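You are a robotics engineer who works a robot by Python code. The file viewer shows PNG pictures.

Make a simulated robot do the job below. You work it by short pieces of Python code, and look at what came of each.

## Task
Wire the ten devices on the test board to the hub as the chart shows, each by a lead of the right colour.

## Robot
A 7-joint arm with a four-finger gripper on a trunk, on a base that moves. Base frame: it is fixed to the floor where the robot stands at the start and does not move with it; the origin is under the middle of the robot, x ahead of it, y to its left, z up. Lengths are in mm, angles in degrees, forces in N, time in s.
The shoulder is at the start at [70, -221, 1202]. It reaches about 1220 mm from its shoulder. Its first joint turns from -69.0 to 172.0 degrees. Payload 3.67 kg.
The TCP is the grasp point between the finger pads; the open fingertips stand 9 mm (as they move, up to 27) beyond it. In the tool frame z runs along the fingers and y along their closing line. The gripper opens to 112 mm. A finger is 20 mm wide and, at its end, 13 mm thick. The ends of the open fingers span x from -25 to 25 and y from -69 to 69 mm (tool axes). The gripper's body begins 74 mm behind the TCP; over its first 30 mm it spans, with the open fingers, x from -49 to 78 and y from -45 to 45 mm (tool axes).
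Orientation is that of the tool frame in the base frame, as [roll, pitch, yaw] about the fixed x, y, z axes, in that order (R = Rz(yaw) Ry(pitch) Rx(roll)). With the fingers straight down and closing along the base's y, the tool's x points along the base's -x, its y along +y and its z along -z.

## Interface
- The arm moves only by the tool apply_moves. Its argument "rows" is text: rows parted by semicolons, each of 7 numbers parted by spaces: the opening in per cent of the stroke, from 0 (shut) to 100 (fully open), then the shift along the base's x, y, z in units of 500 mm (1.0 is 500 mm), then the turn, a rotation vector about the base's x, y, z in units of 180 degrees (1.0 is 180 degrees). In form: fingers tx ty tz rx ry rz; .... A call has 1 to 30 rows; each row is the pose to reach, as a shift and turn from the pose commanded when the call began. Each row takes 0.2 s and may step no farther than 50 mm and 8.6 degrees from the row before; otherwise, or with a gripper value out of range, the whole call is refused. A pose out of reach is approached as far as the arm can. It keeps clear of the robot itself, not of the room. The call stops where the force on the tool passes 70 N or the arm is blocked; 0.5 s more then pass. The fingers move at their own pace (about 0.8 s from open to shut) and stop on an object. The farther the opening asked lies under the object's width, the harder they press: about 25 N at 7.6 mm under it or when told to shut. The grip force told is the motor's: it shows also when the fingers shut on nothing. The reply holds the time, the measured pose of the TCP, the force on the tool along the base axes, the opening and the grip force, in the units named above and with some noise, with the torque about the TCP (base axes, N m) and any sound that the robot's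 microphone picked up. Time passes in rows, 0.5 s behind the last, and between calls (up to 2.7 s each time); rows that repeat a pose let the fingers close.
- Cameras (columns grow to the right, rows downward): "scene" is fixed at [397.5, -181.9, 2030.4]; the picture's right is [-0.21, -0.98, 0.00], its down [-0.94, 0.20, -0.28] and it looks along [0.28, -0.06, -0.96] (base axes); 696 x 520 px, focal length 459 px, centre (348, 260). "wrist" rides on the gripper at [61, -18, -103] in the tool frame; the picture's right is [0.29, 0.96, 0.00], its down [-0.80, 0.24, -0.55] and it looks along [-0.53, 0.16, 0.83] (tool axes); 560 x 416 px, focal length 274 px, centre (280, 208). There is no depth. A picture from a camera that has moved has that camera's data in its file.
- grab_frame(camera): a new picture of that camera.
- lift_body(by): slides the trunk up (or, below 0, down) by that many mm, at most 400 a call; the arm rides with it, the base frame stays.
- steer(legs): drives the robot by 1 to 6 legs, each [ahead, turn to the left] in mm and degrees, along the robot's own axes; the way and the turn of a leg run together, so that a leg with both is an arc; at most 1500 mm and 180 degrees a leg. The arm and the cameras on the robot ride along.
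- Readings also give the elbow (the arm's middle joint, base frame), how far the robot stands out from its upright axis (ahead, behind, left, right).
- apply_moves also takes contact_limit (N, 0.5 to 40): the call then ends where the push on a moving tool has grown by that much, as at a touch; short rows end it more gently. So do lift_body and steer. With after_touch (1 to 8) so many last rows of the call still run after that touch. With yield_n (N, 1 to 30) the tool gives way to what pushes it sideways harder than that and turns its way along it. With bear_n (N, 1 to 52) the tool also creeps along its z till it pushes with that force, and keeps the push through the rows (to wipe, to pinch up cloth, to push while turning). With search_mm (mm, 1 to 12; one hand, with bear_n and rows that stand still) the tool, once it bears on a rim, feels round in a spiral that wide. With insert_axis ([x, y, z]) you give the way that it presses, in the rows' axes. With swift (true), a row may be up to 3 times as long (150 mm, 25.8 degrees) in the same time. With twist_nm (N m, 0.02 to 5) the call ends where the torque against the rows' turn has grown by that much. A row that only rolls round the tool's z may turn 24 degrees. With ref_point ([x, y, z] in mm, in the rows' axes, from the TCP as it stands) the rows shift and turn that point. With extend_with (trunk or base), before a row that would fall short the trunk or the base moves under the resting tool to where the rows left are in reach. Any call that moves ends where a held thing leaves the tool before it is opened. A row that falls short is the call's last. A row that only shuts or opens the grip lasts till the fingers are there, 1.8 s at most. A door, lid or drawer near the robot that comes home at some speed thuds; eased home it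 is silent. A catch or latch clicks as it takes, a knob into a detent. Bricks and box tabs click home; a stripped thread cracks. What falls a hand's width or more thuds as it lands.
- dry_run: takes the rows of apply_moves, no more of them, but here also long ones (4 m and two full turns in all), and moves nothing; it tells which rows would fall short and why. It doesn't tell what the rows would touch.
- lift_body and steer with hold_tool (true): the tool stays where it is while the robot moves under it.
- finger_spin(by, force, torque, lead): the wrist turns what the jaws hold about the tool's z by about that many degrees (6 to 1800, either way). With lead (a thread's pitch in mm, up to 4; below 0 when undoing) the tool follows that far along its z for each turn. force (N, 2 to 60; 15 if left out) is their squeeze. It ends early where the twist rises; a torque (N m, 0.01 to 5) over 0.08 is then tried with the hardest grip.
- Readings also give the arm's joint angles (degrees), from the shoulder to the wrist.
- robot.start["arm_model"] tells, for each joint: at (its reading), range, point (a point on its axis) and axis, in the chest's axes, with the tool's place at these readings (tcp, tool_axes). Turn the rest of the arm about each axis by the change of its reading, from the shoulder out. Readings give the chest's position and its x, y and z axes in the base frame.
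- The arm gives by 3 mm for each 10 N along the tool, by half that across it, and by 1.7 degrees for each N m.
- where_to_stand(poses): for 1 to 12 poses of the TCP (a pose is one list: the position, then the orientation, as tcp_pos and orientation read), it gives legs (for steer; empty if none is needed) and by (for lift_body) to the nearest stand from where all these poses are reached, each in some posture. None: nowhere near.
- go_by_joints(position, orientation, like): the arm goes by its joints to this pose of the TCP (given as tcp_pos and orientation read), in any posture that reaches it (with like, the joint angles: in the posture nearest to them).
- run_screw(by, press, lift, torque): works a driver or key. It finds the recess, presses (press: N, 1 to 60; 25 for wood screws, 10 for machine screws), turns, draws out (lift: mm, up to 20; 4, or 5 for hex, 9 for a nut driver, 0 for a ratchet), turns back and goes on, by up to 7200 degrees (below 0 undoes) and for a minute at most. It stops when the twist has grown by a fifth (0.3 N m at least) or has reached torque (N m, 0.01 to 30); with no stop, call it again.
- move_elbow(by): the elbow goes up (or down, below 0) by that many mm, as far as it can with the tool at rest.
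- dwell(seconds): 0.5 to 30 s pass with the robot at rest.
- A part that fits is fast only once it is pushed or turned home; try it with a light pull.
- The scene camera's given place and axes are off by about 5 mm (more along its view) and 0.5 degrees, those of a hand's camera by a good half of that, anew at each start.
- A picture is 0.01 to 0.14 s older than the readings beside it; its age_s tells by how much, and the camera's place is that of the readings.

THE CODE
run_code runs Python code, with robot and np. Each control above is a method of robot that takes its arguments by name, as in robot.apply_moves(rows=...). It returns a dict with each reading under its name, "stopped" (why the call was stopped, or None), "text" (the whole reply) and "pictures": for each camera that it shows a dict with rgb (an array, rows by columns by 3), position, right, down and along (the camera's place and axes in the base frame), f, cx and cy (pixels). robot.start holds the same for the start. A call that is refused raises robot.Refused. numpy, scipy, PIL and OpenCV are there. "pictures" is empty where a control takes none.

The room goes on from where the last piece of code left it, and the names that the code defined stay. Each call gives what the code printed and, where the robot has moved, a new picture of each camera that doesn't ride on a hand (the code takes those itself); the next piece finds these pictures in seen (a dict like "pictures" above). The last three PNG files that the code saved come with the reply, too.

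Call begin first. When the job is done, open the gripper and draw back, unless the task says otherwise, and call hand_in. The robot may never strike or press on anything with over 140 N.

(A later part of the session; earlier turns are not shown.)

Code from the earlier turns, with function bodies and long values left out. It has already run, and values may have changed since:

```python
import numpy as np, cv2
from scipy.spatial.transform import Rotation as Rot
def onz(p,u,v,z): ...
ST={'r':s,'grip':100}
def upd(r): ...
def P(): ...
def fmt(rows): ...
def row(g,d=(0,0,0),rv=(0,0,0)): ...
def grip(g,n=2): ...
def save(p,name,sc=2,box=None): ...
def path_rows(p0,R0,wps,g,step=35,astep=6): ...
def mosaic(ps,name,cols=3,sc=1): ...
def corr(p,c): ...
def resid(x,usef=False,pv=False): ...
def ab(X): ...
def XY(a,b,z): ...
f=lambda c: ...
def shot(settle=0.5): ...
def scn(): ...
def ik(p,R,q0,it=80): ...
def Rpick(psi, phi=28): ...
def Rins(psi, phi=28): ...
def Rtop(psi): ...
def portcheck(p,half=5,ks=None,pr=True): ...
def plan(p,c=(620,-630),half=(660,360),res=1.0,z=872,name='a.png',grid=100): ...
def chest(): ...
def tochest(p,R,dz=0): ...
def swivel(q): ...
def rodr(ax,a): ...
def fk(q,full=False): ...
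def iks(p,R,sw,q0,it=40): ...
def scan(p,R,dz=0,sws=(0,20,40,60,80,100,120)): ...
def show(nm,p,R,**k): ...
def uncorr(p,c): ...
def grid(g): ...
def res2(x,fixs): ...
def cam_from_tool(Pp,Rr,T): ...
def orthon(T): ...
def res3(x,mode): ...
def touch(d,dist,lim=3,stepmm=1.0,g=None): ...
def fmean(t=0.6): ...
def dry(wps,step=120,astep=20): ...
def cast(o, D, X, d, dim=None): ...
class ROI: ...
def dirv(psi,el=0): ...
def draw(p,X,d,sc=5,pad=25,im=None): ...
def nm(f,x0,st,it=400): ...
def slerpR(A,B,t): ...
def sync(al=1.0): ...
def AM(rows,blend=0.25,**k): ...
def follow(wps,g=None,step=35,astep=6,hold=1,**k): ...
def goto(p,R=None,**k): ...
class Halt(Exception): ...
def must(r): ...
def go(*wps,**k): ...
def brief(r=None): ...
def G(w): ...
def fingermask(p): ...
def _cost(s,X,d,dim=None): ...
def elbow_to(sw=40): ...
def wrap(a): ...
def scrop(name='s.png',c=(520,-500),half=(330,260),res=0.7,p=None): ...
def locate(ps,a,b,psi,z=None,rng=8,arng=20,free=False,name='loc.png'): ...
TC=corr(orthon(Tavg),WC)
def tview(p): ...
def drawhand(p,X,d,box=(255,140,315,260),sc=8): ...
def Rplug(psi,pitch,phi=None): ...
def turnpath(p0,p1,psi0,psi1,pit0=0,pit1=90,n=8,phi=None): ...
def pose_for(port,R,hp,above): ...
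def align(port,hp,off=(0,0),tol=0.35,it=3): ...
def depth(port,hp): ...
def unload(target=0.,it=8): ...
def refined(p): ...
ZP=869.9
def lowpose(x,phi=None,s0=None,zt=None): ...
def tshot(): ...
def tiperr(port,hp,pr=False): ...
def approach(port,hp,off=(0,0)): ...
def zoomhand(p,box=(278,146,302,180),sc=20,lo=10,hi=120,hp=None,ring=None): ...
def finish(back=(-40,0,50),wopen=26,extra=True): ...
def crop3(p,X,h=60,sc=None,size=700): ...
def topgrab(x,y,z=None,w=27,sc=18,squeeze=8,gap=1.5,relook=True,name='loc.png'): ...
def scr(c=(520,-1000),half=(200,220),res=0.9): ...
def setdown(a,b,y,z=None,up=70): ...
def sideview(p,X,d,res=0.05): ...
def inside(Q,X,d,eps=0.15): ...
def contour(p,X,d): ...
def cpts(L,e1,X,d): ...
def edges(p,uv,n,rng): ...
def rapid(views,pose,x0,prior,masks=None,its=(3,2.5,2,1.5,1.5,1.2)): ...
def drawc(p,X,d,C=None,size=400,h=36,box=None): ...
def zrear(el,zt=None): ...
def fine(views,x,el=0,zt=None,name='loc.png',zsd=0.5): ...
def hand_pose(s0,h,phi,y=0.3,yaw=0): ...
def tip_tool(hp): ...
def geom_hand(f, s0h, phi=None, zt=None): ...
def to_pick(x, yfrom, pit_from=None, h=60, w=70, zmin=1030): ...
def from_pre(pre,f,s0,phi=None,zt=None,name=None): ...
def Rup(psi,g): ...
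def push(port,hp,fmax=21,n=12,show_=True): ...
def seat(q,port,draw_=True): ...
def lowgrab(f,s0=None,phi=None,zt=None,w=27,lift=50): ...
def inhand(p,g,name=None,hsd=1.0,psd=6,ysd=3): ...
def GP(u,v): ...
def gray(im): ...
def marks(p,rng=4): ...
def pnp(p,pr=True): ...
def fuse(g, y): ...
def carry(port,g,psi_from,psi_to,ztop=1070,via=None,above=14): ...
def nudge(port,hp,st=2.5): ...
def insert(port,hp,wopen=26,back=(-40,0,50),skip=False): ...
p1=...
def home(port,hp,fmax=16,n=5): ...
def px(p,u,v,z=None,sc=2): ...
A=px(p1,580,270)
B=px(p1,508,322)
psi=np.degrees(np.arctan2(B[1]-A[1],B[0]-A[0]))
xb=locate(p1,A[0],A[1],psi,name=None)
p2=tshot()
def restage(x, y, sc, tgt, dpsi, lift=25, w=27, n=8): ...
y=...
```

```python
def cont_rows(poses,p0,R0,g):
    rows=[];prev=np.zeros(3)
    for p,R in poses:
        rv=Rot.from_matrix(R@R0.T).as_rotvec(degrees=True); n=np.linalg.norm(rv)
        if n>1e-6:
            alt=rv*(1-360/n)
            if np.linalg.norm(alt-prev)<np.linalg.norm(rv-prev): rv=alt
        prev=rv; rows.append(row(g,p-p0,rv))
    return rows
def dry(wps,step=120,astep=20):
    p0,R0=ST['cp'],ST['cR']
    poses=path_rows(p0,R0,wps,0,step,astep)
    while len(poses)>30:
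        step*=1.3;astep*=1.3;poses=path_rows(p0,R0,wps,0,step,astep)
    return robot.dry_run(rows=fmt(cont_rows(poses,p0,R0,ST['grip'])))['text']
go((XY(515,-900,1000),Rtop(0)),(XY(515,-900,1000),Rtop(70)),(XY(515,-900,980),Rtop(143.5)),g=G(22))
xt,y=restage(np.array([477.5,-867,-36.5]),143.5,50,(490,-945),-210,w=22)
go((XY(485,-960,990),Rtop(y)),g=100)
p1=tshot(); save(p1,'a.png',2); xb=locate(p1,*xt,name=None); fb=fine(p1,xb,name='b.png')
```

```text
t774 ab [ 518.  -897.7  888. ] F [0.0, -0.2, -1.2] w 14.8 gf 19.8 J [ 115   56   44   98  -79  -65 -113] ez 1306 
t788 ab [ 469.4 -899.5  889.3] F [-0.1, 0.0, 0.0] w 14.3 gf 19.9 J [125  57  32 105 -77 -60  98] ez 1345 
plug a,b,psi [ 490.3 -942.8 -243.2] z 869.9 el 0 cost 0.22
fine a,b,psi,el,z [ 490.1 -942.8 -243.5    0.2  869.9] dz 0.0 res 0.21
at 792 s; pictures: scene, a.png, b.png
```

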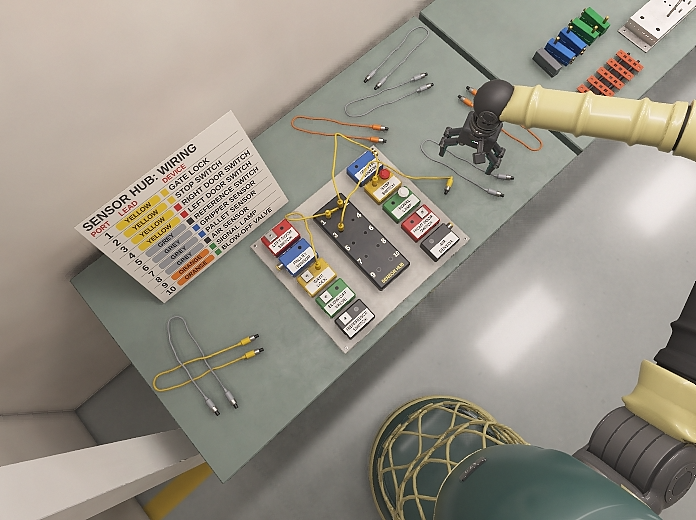

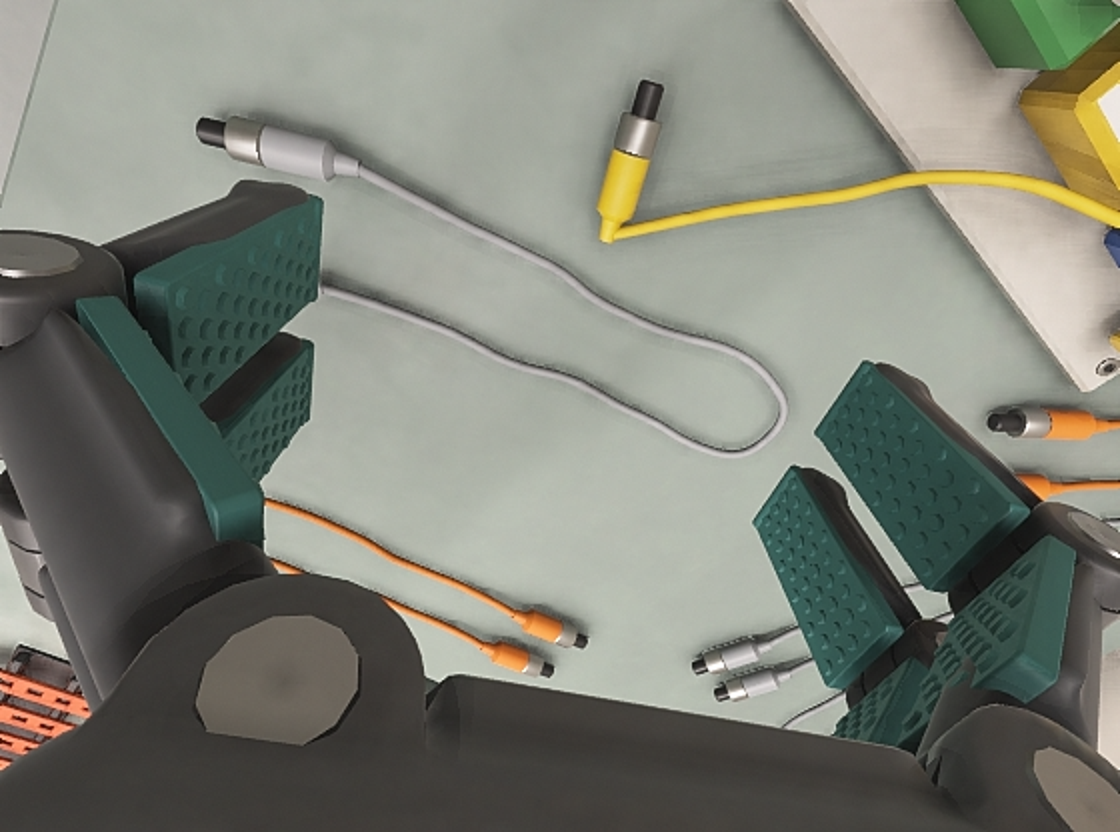

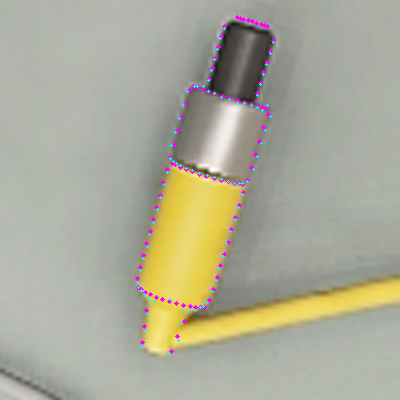

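```python
fb[2]=wrap(fb[2]); elbow_to(30)
to_pick(fb,y)
p2=tshot(); fb=fine([p1,p2],fb,fb[3],name=None)
g0,yy=lowgrab(fb,s0=11.5); g=fuse(g0,yy)
```

```text
swivel 64 -> 29
t799 ab [ 492.  -944.9  953.4] F [-1.0, 0.2, 0.8] w 70.4 gf 0.1 J [ 112   48   24   66    0 -100   44] ez 1302 
fine a,b,psi,el,z [ 490.3 -945.5  116.2   -2.2  869.9] dz -1.4 res 0.20
touch 1.1 stopped in row 9: th pos err [-0.37  1.41  1.12]
fine a,b,psi,el,z [ 489.1 -943.1  115.    -7.3  873.3] dz -1.1 res 0.17
from pre [10.2 10.6 17.7] yaw off -1.3 side 0.0
t806 ab [ 489.5 -944.4  895.2] F [-0.4, -0.4, 0.9] w 14.8 gf 24.8 J [106  47  25  64   1 -98  41] ez 1268 
geom [10.2 10.6 17.7] seen [ 6.2  9.8  6.8 -1.1  1.8] tip lat diff -8.7 y -0.1 res 0.32
use [ 8.2  9.9 14.  -0.9  0.8]
at 808 s; pictures: scene, pre.png, hand.png
```

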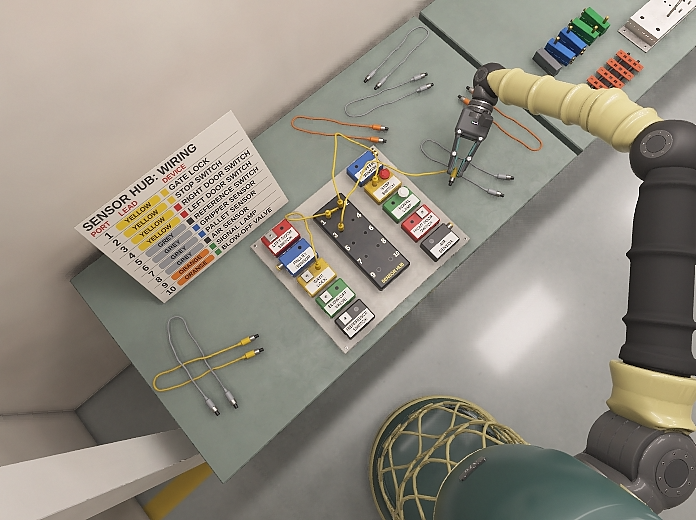

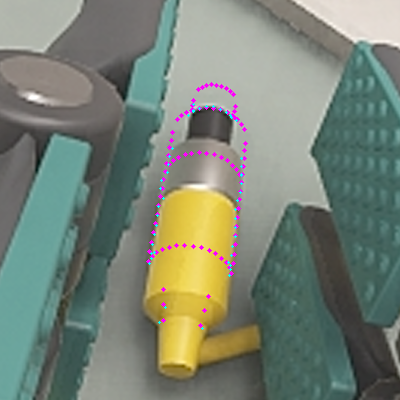

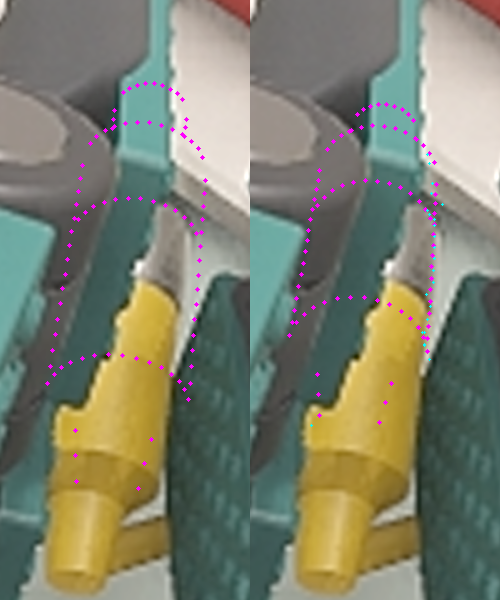

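```python
def score(p,X,d,mask=None):
    L,e1,uv,n=contour(p,X,d); ok=(uv[:,0]>4)&(uv[:,0]<555)&(uv[:,1]>4)&(uv[:,1]<411)
    if mask is not None: ok&=~mask[np.clip(uv[:,1].astype(int),0,415),np.clip(uv[:,0].astype(int),0,559)]
    t,g=edges(p,uv[ok],n[ok],1.2); v=np.clip(g/12,0,1)*np.exp(-(t/0.6)**2); k=L[ok,3]
    return 0.5*v[k==0].mean()+0.5*(v[k==1].mean() if (k==1).any() else 0)
def fine(views,x,el=0,zt=None,name='loc.png',zsd=0.5,ds=(0,)):
    if isinstance(views,dict): views=[views]
    def pose(y,vi):
        d=dirv(y[2],y[3]); z=zrear(y[3],zt)+y[4]; c=XY(y[0],y[1],0)-24*np.r_[d[:2],0]+[0,0,z]
        if vi<len(views)-1: c=c+y[5+3*vi:8+3*vi]
        return c,d
    best=None; masks=[fingermask(p) for p in views]
    for d_ in ds:
      for el0 in ((0,-11) if len(ds)>1 else (0,-6,-13)):
        y0=np.r_[ab(XY(x[0],x[1],0)+(24+d_)*dirv(x[2]))[:2],x[2],el0,0,np.zeros(3*(len(views)-1))]
        o=np.array(views[-1]['position'])
        m0=XY(y0[0],y0[1],zrear(el,zt)+24*np.sin(np.radians(el))); zz=zrear(el0,zt)+24*np.sin(np.radians(el0)); m=m0+(o-m0)*(zz-m0[2])/(o[2]-m0[2]); y0[:2]=ab(m)[:2]
        y,C,res=rapid(views,pose,y0,lambda y:np.r_[y[3]/10,y[4]/zsd*3,y[5:]/0.8],masks=masks)
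        sc=np.mean([score(p,*pose(y,i),masks[i]) for i,p in enumerate(views)])
        if best is None or sc>best[3]: best=(y,C,res,sc)
    y,C,res,sc=best; X,d=pose(y,len(views)-1); ST['score']=sc
    out=np.r_[ab(X)[:2],y[2],y[3],X[2]]
    print('fine a,b,psi,el,z',np.round(out,1),'dz %.1f score %.2f'%(y[4],sc))
    if name: mosaic([drawc(p,*pose(y,i),C[i]) for i,p in enumerate(views)],name,len(views),1)
    return out
def from_pre(pre,f,s0,phi=None,zt=None,name=None):
    pl,Rl=lowpose(f,phi,s0,zt); q=dict(pre); q.update(cam_from_tool(pl,Rl,TC))
    f2=fine(q,f,f[3],zt=zt,name=name)
    if ST['score']<0.62: f2=fine(q,f,f[3],zt=zt,name=name,ds=(-12,-8,-4,0,4,8))
    if ST['score']<0.5: raise Halt('no fit')
    C=XY(f[0],f[1],0)+s0*dirv(f[2]); s0h=(C-XY(f2[0],f2[1],0))@dirv(f[2])
    g=geom_hand(f2,s0h,phi,zt); print('from pre',np.round(g,1),'yaw off %.1f'%(f2[2]-f[2]),'side %.1f'%((XY(f2[0],f2[1],0)-C)@dirv(f[2]+90)))
    return g
g0=from_pre(ST['pre'],fb,11.5,name='pre.png')
yy=inhand(ST['post'],g0,name='hand.png'); g=fuse(g0,yy)
```

```text
fine a,b,psi,el,z [ 488.3 -943.7  112.9  -19.2  878.6] dz -3.5 score 0.27
fine a,b,psi,el,z [ 492.3 -947.4  116.1   -2.4  868.6] dz -2.8 score 0.73
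from pre [14.5  8.2 22.6] yaw off -0.1 side -0.9
geom [14.5  8.2 22.6] seen [ 8.3  6.5 16.1 -0.4  0.7] tip lat diff -6.2 y -0.3 res 0.18
use [11.2  6.9 21.5 -0.2 -0.1]
at 808 s; pictures: pre.png, hand.png
```

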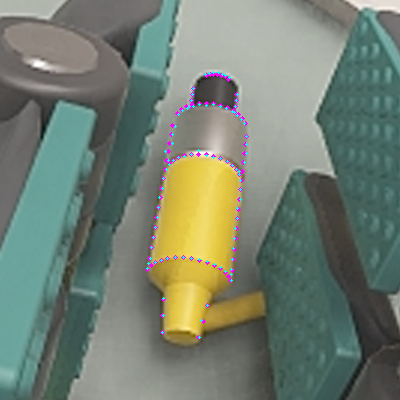

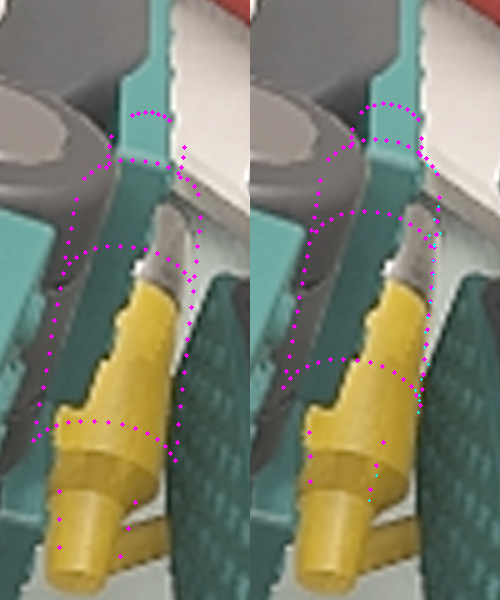

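```python
def putback(x,s0=15,phi=None):
    pl,Rl=lowpose(x,phi,s0)
    go((pl+[0,0,35],Rl),step=12,astep=4); must(goto(pl+[0,0,7],step=6,contact_limit=4))
    touch((0,0,-1),8,lim=2.5,stepmm=0.7); grip(G(27)); go((ST['cp']+[0,0,55],Rl),step=12); grip(G(70))
xt=np.array([440,-935,126.])
putback(xt); brief()
p2=tshot(); xb=locate(p2,*xt,name=None); fb=fine(p2,xb,name='b.png'); save(p2,'a.png',1.5)
```

```text
t816 ab [ 438.5 -931.6  950.8] F [0.3, -0.2, -0.4] w 70.4 gf 0.1 J [ 116   49   21   74   -7 -100   39] ez 1328 
plug a,b,psi [ 450.6 -924.9  150.6] z 869.9 el 0 cost 0.17
fine a,b,psi,el,z [ 450.5 -926.   149.    -3.5  871.9] dz -0.1 score 0.74
at 817 s; pictures: scene, b.png, a.png
```

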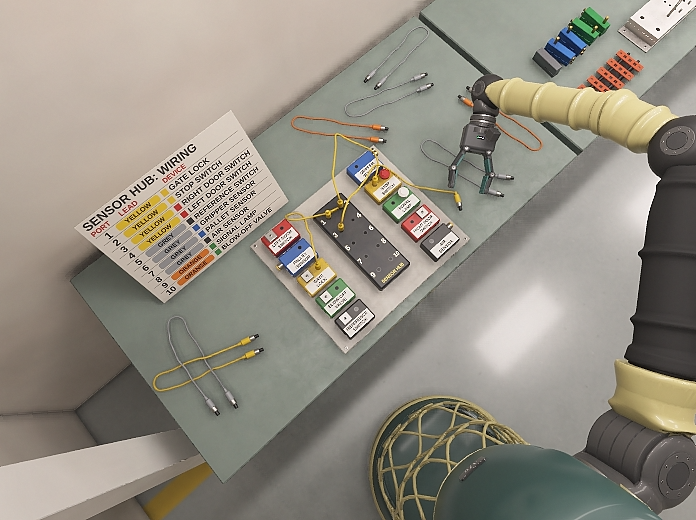

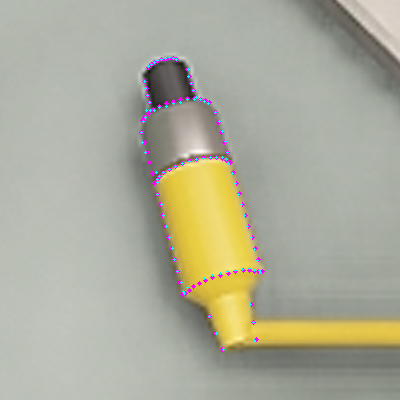

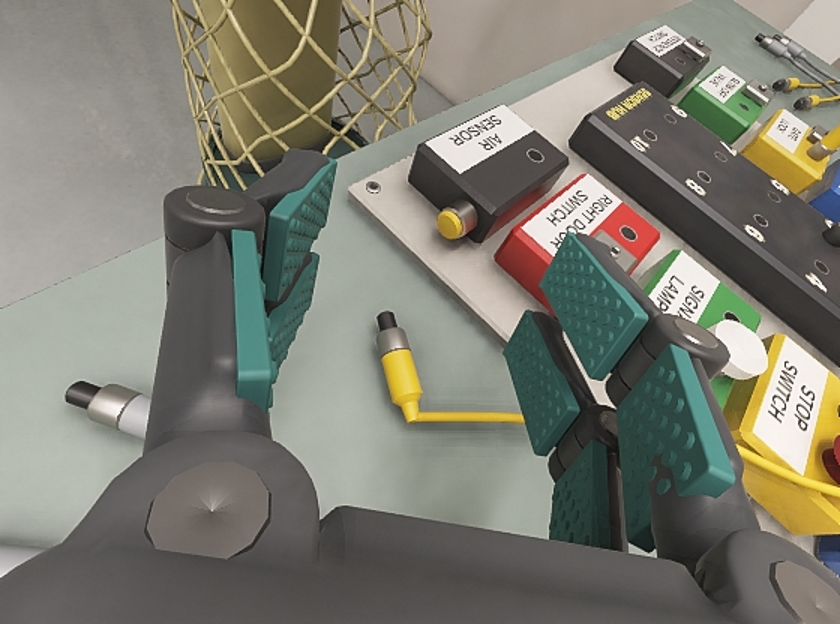

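```python
pl,Rl=lowpose(fb)
for dz in (0,150,-150): show('dz %d'%dz,pl,Rl,sws=(0,20,40),dz=dz)
print(dry([(pl+[0,0,50],Rl),(pl,Rl)]))
pl,Rl=lowpose([450,-926,138]); print(dry([(pl+[0,0,50],Rl),(pl,Rl)]))
```

```text
dz 0
    0 [ 109   22   -7   65    4 -107    3] margin 8 ez 1320 
    20 [ 109   32   10   65   -9 -107   15] margin 7 ez 1306 
    40 [ 104   42   30   66  -22 -110   26] margin 4 ez 1266 
dz 150
    0 [  93   23   -1   53    4 -105    3] margin 10 ez 1334 
    20 [  91   32   18   53  -11 -105   13] margin 9 ez 1324 
    40 [  86   39   39   53  -26 -108   22] margin 6 ez 1294 
dz -150
    0 [ 122   20  -12   71    5 -114    4] margin 1 ez 1275 
    20 [ 123   31    4   71   -6 -114   17] margin 0 ez 1260 
    40 [ 120   42   23   71  -17 -116   30] margin -1 ez 1214 
every row is in reach
every row is in reach
at 817 s; pictures: scene
```

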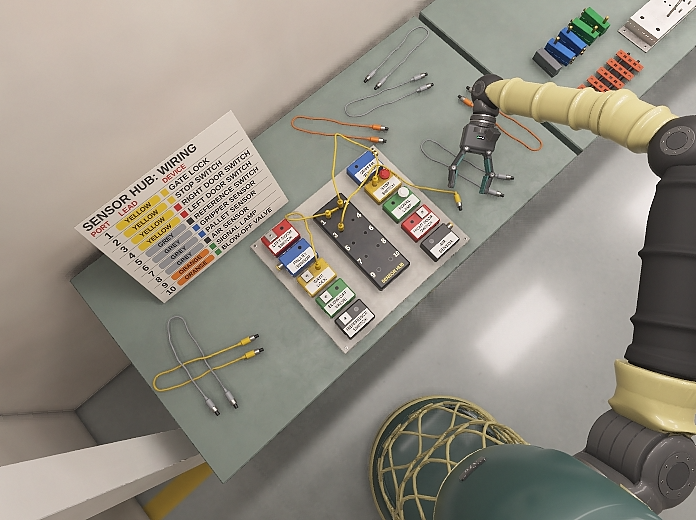

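```python
def lowgrab(f,s0=None,phi=None,zt=None,w=27,lift=50):
    s0=(11.8-0.35*min(0,f[3]+2.5)) if s0 is None else s0
    pl,Rl=lowpose(f,phi,s0,zt)
    if ST['grip']!=G(w): grip(G(w))
    go((pl+[0,0,30],Rl),blend=0); must(goto(pl+[0,0,5],step=6,contact_limit=4,blend=0))
    for k in range(3):
        r=touch((0,0,-1),9,lim=2.5,stepmm=0.7); dz=P()[2]-pl[2]
        print('touch',round(dz,1), (r['stopped'] or 'NO TOUCH')[:20],'pos err',ab(P()-pl))
        if dz>2.5: raise Halt('touched high')
        ST['pre']=shot(0); g=from_pre(ST['pre'],f,s0,phi,zt,name='pre.png')
        if ST['dz']<-1.6: raise Halt('not down on the bench')
        lim=36-48*np.sin(np.radians(min(g[2]+2,25)))-1.5
        if k<2 and (g[0]>lim or g[0]<11.0):
            d=dirv(f[2])*(min(lim-1.3,16)-g[0]); print('shift',ab(d))
            AM([row(ST['grip'],(0,0,4))]*1+[row(ST['grip'],d+[0,0,4])]*2,blend=0)
            continue
        break
    r=grip(0,3); brief()
    go((ST['cp']+[0,0,lift],ST['cR']),step=12); ST['post']=shot()
    y=inhand(ST['post'],g,name='hand.png')
    return g,y
_fine=fine
import re,io,contextlib
def fine(*a,**k):
    b=io.StringIO()
    with contextlib.redirect_stdout(b): o=_fine(*a,**k)
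    t=b.getvalue(); print(t,end=''); ST['dz']=float(re.search(r'dz (-?[\d.]+)',t).group(1)); return o
pl,Rl=lowpose(fb); go((pl+[0,0,55],Rl)); p2=tshot(); fb=fine(p2,fb,fb[3],name=None)
g0,yy=lowgrab(fb); g=fuse(g0,yy)
```

```text
fine a,b,psi,el,z [ 451.4 -924.4  149.6   -3.1  871.7] dz -0.1 score 0.78
touch -0.9 stopped in row 10: t pos err [ 0.37  0.31 -0.88]
fine a,b,psi,el,z [ 451.6 -923.8  149.7   -2.2  870.9] dz -0.4 score 0.76
from pre [12.2  8.2 22.8] yaw off 0.2 side -0.6
t825 ab [ 452.  -923.2  894.1] F [0.6, -0.7, -0.2] w 15.1 gf 25.0 J [ 106   39   24   66  -18 -109   23] ez 1280 
geom [12.2  8.2 22.8] seen [11.3  7.6 23.1 -0.3  1.7] tip lat diff -0.4 y 0.7 res 0.13
use [11.5  7.4 25.1 -0.1  0.7]
at 827 s; pictures: scene, pre.png, hand.png
```

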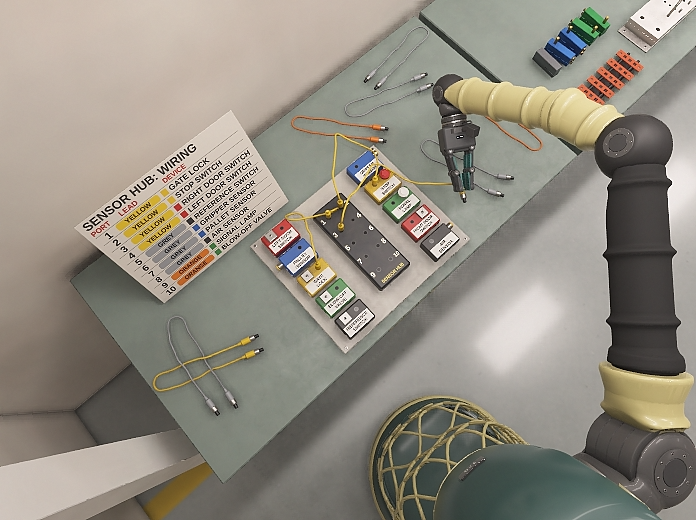

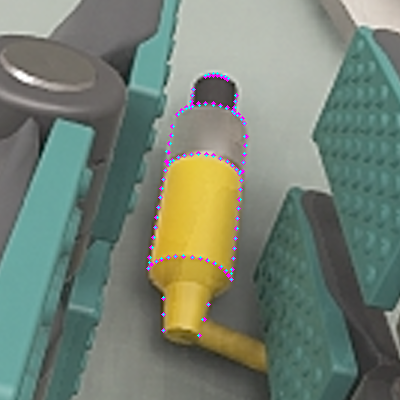

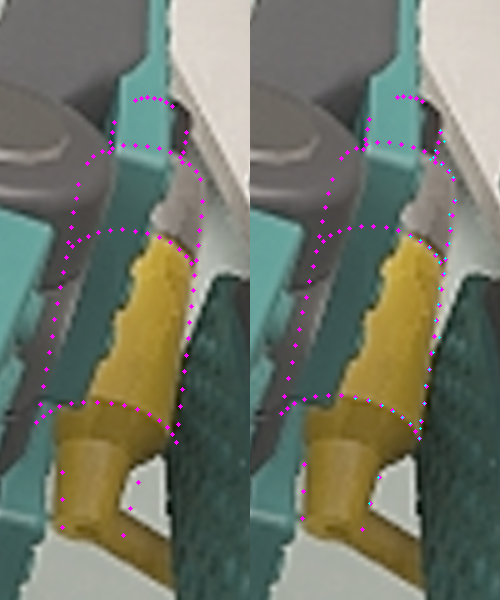

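```python
hp=carry('rdoor',g,fb[2],170,ztop=1040,via=(430,-780))
ph_=shot(); yy=inhand(ph_,g)
if insert('rdoor',hp,back=(-30,0,60)):
    go((XY(470,-633,1130),Rins(0,0)),g=100); save(shot(),'a.png',2)
else: save(ph_,'a.png',2)
```

```text
t837 ab [ 440.2 -761.9  962.9] F [0.0, 0.7, 0.6] w 15.1 gf 25.2 J [ 146   33   11  128 -110  -31   95] ez 1539 
geom [11.5  7.4 25.1] seen [11.   7.1 23.1 -0.2  1.7] tip lat diff -1.6 y 0.7 res 0.22
pnp [5, 6, 7, 8, 10, '8', '10', 'rdoor', 'rdoor', 'rdoor', 'rdoor', 'rdoor', 'rdoor'] res 0.25 vs reading [ 2.11 -0.06  1.5 ]
hover err [ 0.39 -0.93 14.8 ] 13
low err [0.7  0.38 4.63] 11
touch at [-0.62  0.1  -2.17] 12 F [0.57 0.49 0.68] stopped
nudge F [-0.3 -0.1  3.8] tip [-0.6  0.3 -3.3] 12
nudge F [-1.6 -0.8  4.9] tip [-0.2  0.6 -4.8] 8
  0 F [-1.4 -1.   8.2] tip [ 0.5  0.8 -5.9] 11 
  1 F [-0.3 -0.8  9.4] tip [ 0.4  0.8 -9.1] 6 
  >> heard: snap
  2 F [-1.6  0.8  9.3] tip [  0.7   0.5 -11. ] 10 
  home F [-0.4  0.5 11.9] tip [  0.7   0.5 -11.1] 7 
  home F [-0.5 -1.  15.8] tip [  0.3   0.6 -11.6] 4 
  home F [ 0.4  0.6 16.2] tip [  0.1   0.5 -13.2] 10 
pull -2.3 gave -0.2
t866 ab [ 390.5 -757.3 1041.4] F [-0.5, 0.0, 0.3] w 25.6 gf 0.1 J [159  32   7 135 -98 -30  85] ez 1597
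at 869 s; pictures: scene, a.png
```

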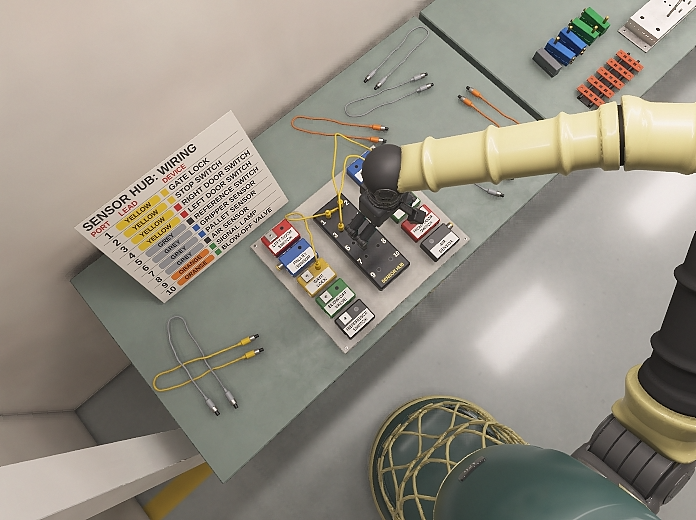

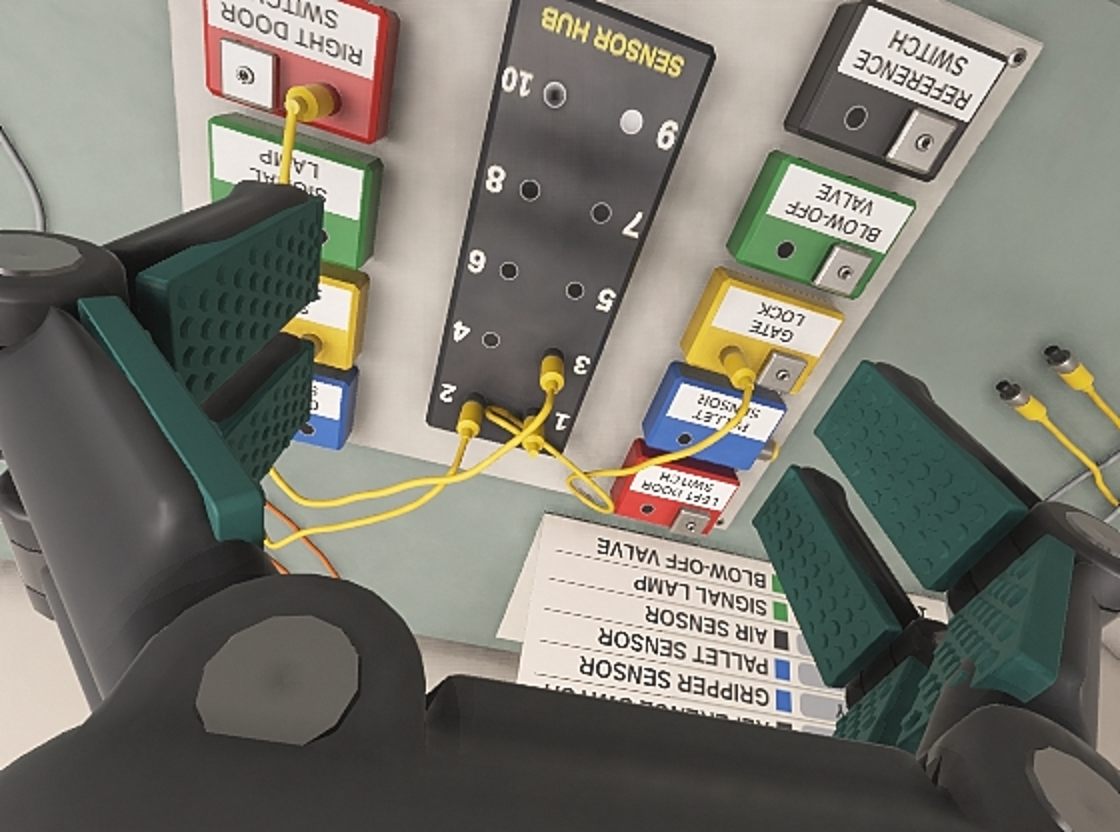

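```python
go((XY(480,-450,1130),Rins(0,0)),g=100); elbow_to(45)
go((XY(520,-200,1020),Rtop(-30)),g=100); brief()
p1=tshot(); save(p1,'a.png',2); plan(p1,(560,-150),(170,170),0.35,z=865,name='b.png',grid=50);
```

```text
swivel 36 -> 45
t874 ab [ 521.  -198.  1017.5] F [-0.5, -0.2, -0.4] w 111.3 gf 0.1 J [125 -10  50  82 -41 -59  90] ez 1469
at 875 s; pictures: scene, a.png, b.png
```

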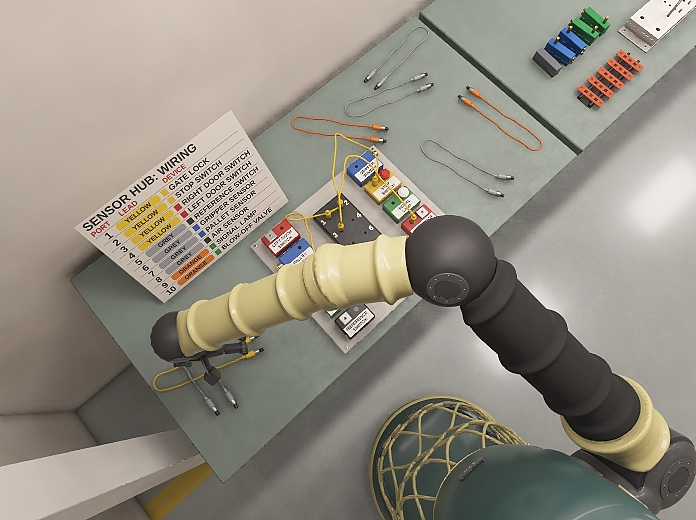

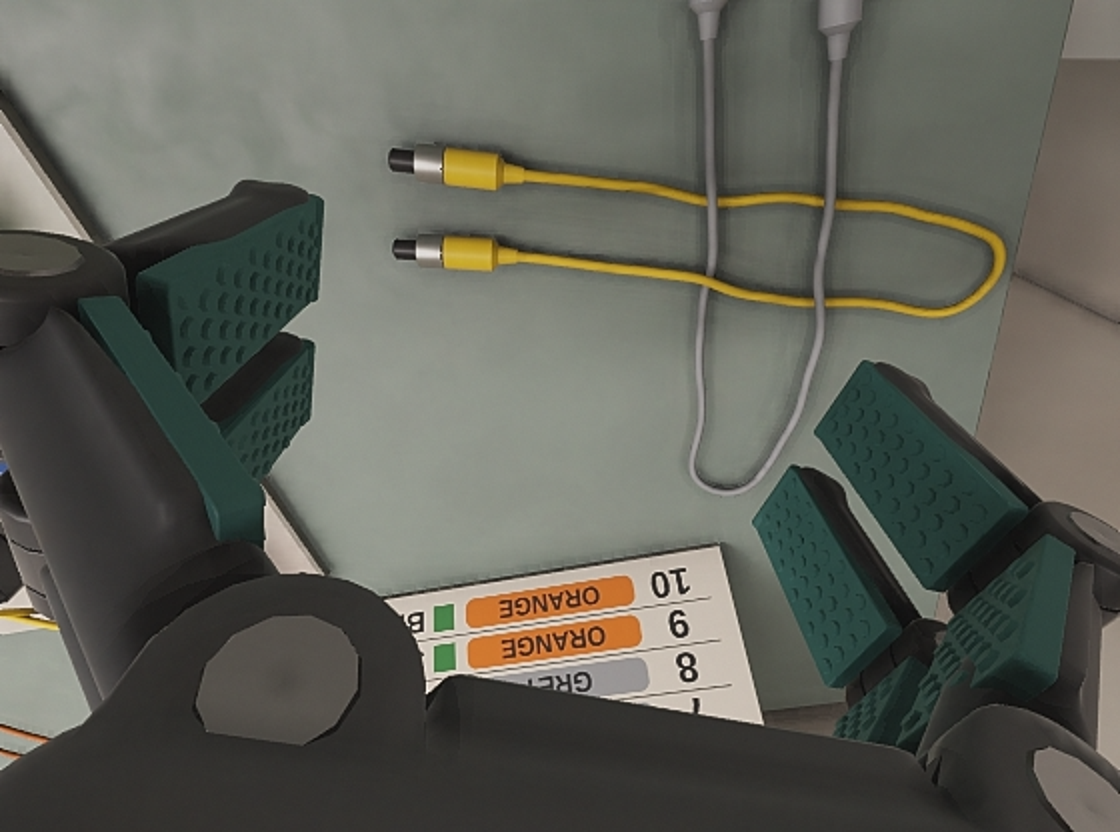

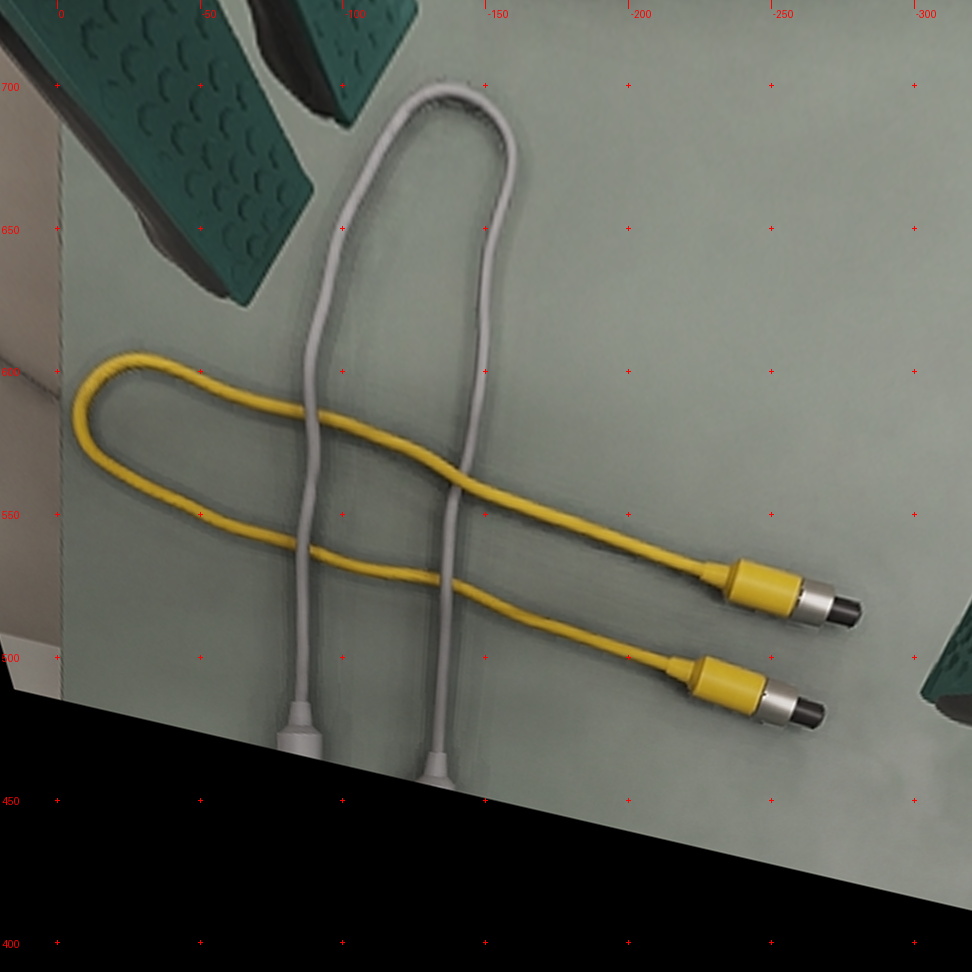

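```python
xa=locate(p1,531,-233,-109,name=None)
go((XY(525,-250,1000),Rtop(71)),g=G(27))
xa,y=topgrab(xa,xa[2]+180,relook=False)
R=ST['cR']; ims=[]
for (a,b,z) in ((540,-260,1000),(545,-250,1100),(545,-250,1180),(540,-250,1250),(530,-255,1310)):
    go((XY(a,b,z),R),step=7); ims.append(scr((540,-170),(180,200),1.0))
brief(); mosaic(ims,'a.png',5,1); save(shot(),'b.png',1.5)
```

```text
plug a,b,psi [ 527.  -233.2 -106.7] z 869.9 el 0 cost 0.28
t885 ab [ 522.3 -250.2  888.8] F [-0.1, 0.0, -0.2] w 15.3 gf 20.9 J [108   0  58  86 -67 -60  -1] ez 1335 
t901 ab [ 530.1 -254.8 1310. ] F [-0.7, -0.2, -0.9] w 15.0 gf 20.8 J [128   2  74  73 -50 -90 -12] ez 1509
at 902 s; pictures: scene, a.png, b.png
```

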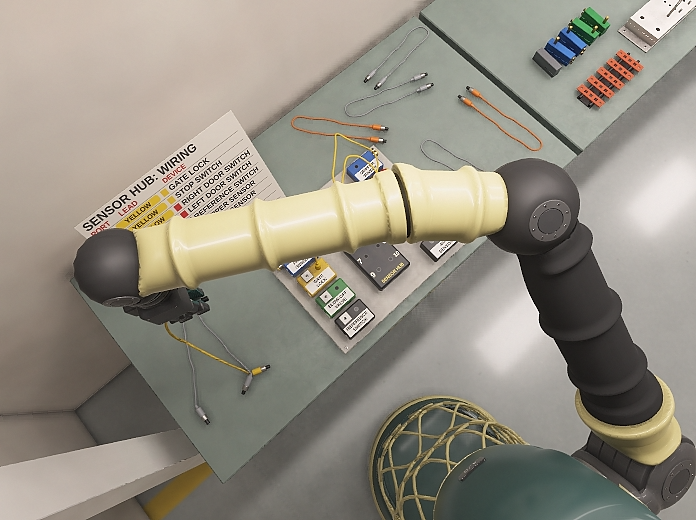

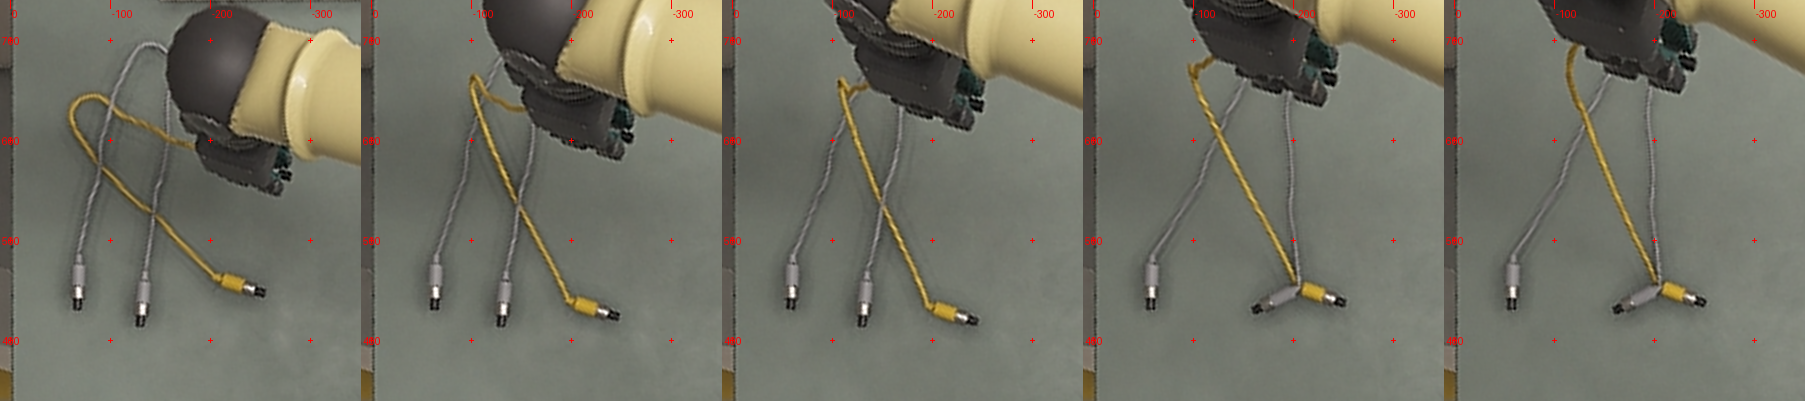

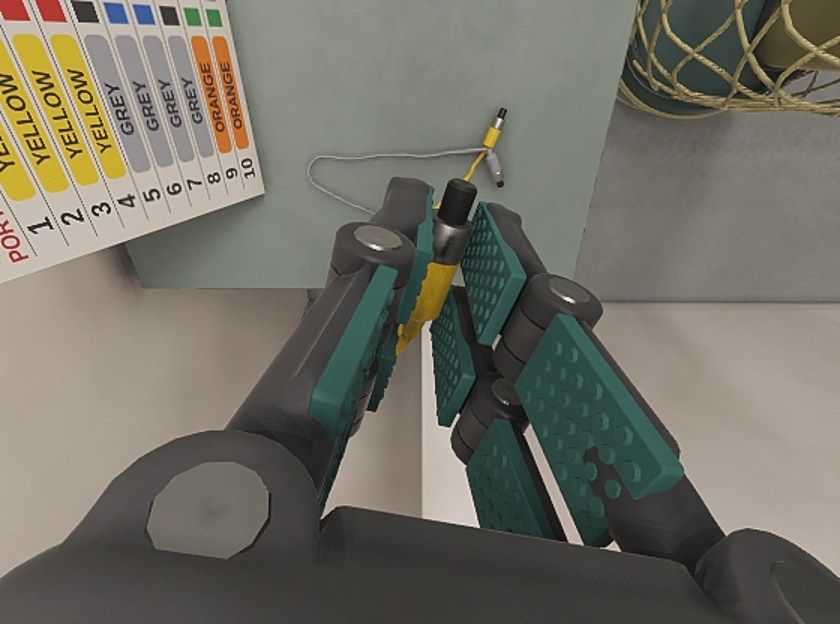

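```python
ims=[]
for (a,b,z) in ((490,-275,1340),(475,-290,1365),(470,-300,1395)):
    go((XY(a,b,z),R),step=5); ims.append(scr((500,-200),(180,200),1.0))
upd(robot.dwell(seconds=2)); ims.append(scr((500,-200),(180,200),1.0))
brief(); mosaic(ims,'a.png',4,1); save(shot(),'b.png',1.5)
```

```text
t911 ab [ 469.8 -299.7 1394.5] F [0.3, 0.0, -1.1] w 15.0 gf 20.8 J [135   8  76  78 -46 -94 -11] ez 1555
at 911 s; pictures: scene, a.png, b.png
```

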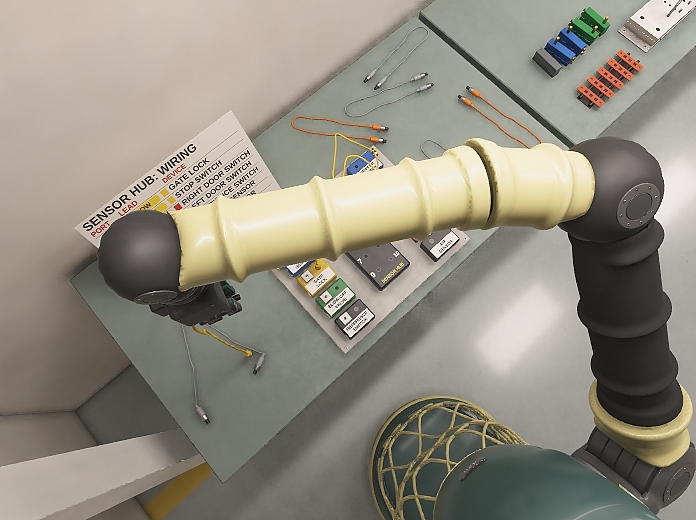

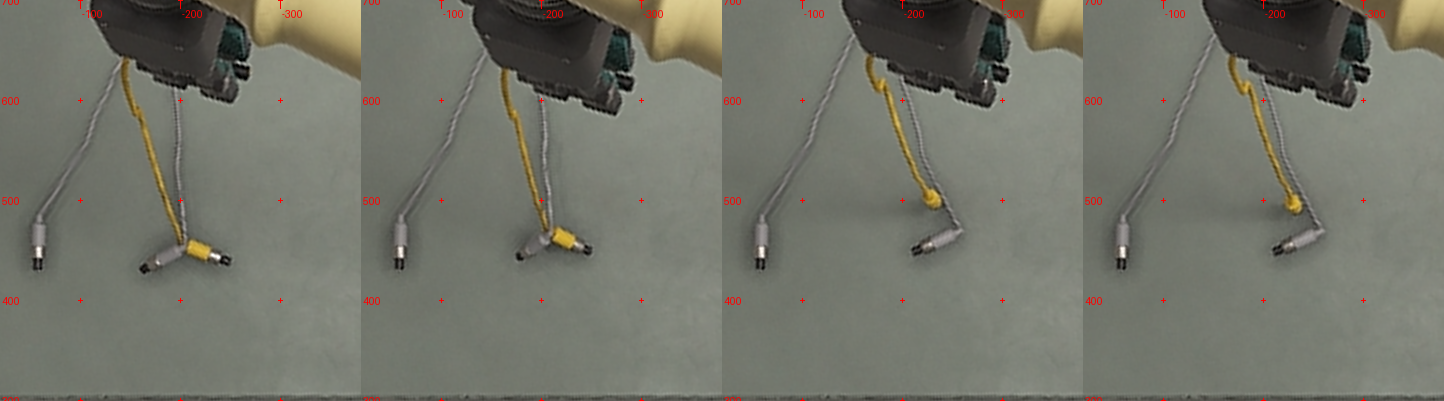

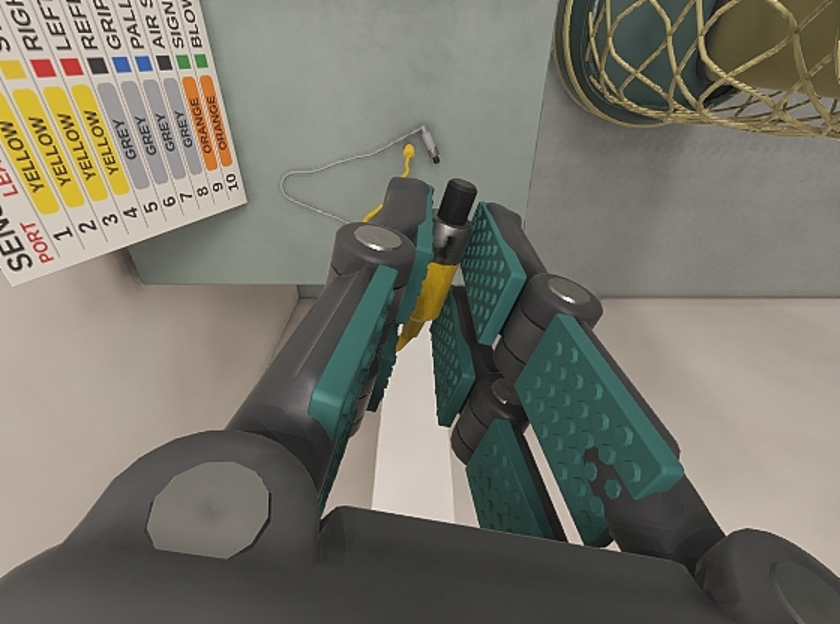

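```python
R=Rtop(152)
go((XY(560,-345,1390),Rtop(115)),(XY(625,-365,1380),R),step=10,astep=4); upd(robot.dwell(seconds=3)); brief()
go((XY(625,-365,1345),R),(XY(590,-340,1270),R),step=8); ims=[scr((500,-300),(200,220))]
go((XY(520,-320,1150),R),(XY(480,-330,1030),R),(XY(470,-365,940),R),step=15)
setdown(470,-365,152)
go((XY(470,-340,1000),Rtop(152)),g=100)
p1=tshot(); ims.append(scr((500,-300),(200,220))); mosaic(ims,'a.png',2,1.3); save(p1,'c.png',1.5); xa=locate(p1,454,-356,-28,rng=12,name=None); fa=fine(p1,xa,name='b.png')
```

```text
t919 ab [ 625.5 -366.6 1379.8] F [0.3, 0.4, 0.0] w 15.4 gf 20.9 J [ 123    6   81   57  -59 -103 -103] ez 1472 
t932 ab [ 471.7 -365.6  888.7] F [0.4, 0.0, 0.1] w 14.6 gf 20.8 J [104  16  64 103 -81 -66 -74] ez 1302 
plug a,b,psi [ 448.1 -344.7  -52.9] z 869.9 el 0 cost 1.07
fine a,b,psi,el,z [ 450.3 -344.8  -62.4    4.4  869.6] dz -0.1 score 0.26
at 936 s; pictures: scene, a.png, c.png, b.png
```

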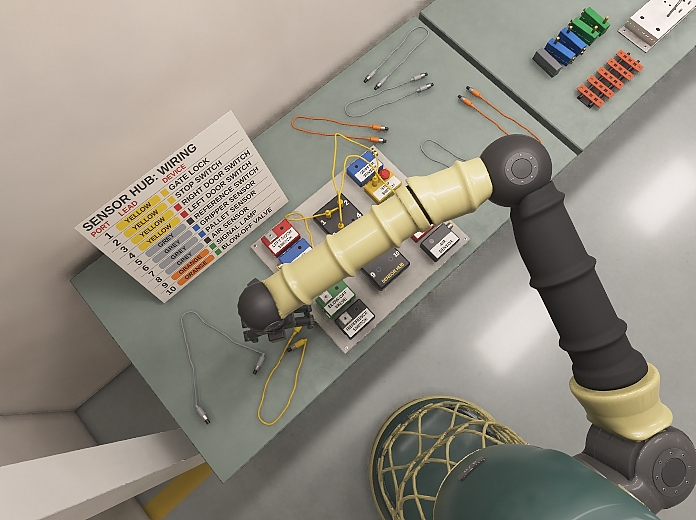

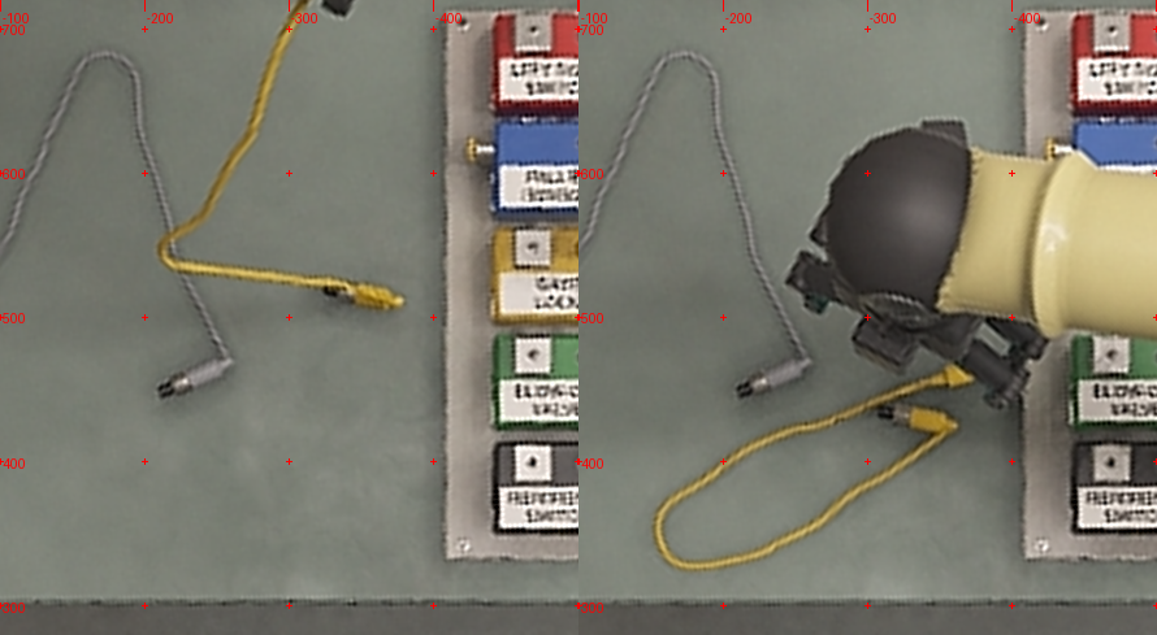

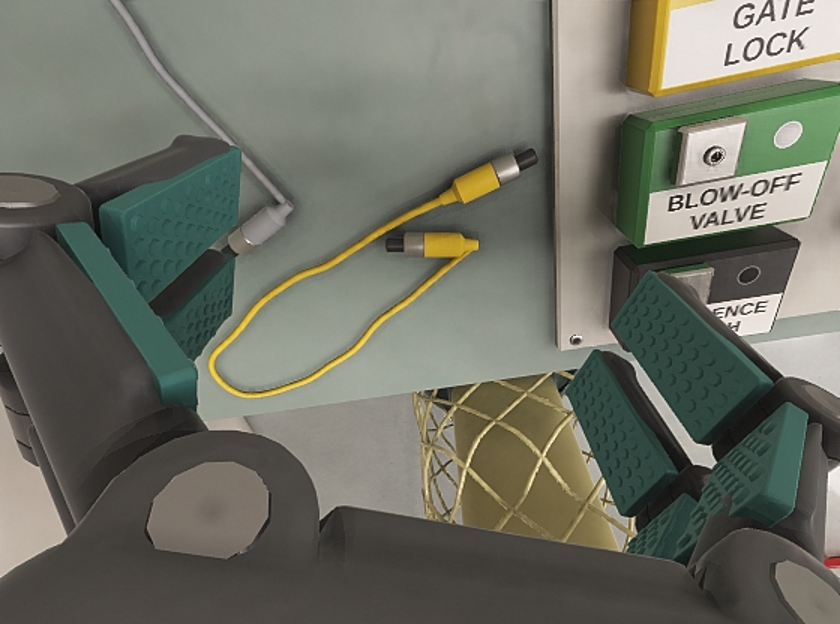

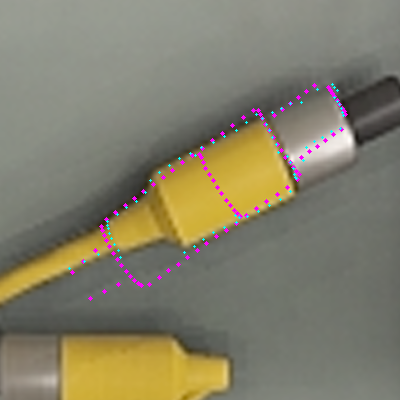

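```python
def guess(p,rear,tip,sc=2,**k):
    A=px(p,*rear,sc=sc);B=px(p,*tip,sc=sc); psi=np.degrees(np.arctan2(B[1]-A[1],B[0]-A[0]))
    return locate(p,A[0],A[1],psi,name=None,rng=4,arng=10,**k)
xa=guess(p1,(456,194),(536,154),1.5); fa=fine(p1,xa,name=None); xb=guess(p1,(465,245),(387,245),1.5)
```

```text
plug a,b,psi [ 457.1 -353.6  -74.2] z 869.9 el 0 cost 0.27
fine a,b,psi,el,z [ 457.9 -353.1  -75.7   -3.   871.6] dz -0.2 score 0.79
plug a,b,psi [ 424.8 -354.3   77.4] z 869.9 el 0 cost 0.25
at 936 s; pictures: none, as the robot has not moved
```

```python
xt,y=restage(fa,fa[2]+180,22,(555,-335),35,w=23)
go((XY(555,-320,1000),Rtop(y)),g=100)
p1=tshot(); save(p1,'a.png',1.5); xa=locate(p1,*xt,rng=12,name=None); fa=fine(p1,xa,name='b.png')
```

```text
t942 ab [ 462.8 -374.2  888.3] F [0.6, 0.0, 0.6] w 15.5 gf 20.8 J [107  16  60 104 -79 -62 -26] ez 1326 
t948 ab [ 572.2 -349.5  888.1] F [-0.6, 0.7, -0.5] w 14.7 gf 21.7 J [101  11  64  86 -76 -68 -73] ez 1282 
plug a,b,psi [ 554.1 -337.4  -40.9] z 869.9 el 0 cost 0.25
fine a,b,psi,el,z [ 554.6 -336.8  -42.1   -3.6  871.8] dz -0.3 score 0.77
at 952 s; pictures: scene, a.png, b.png
```

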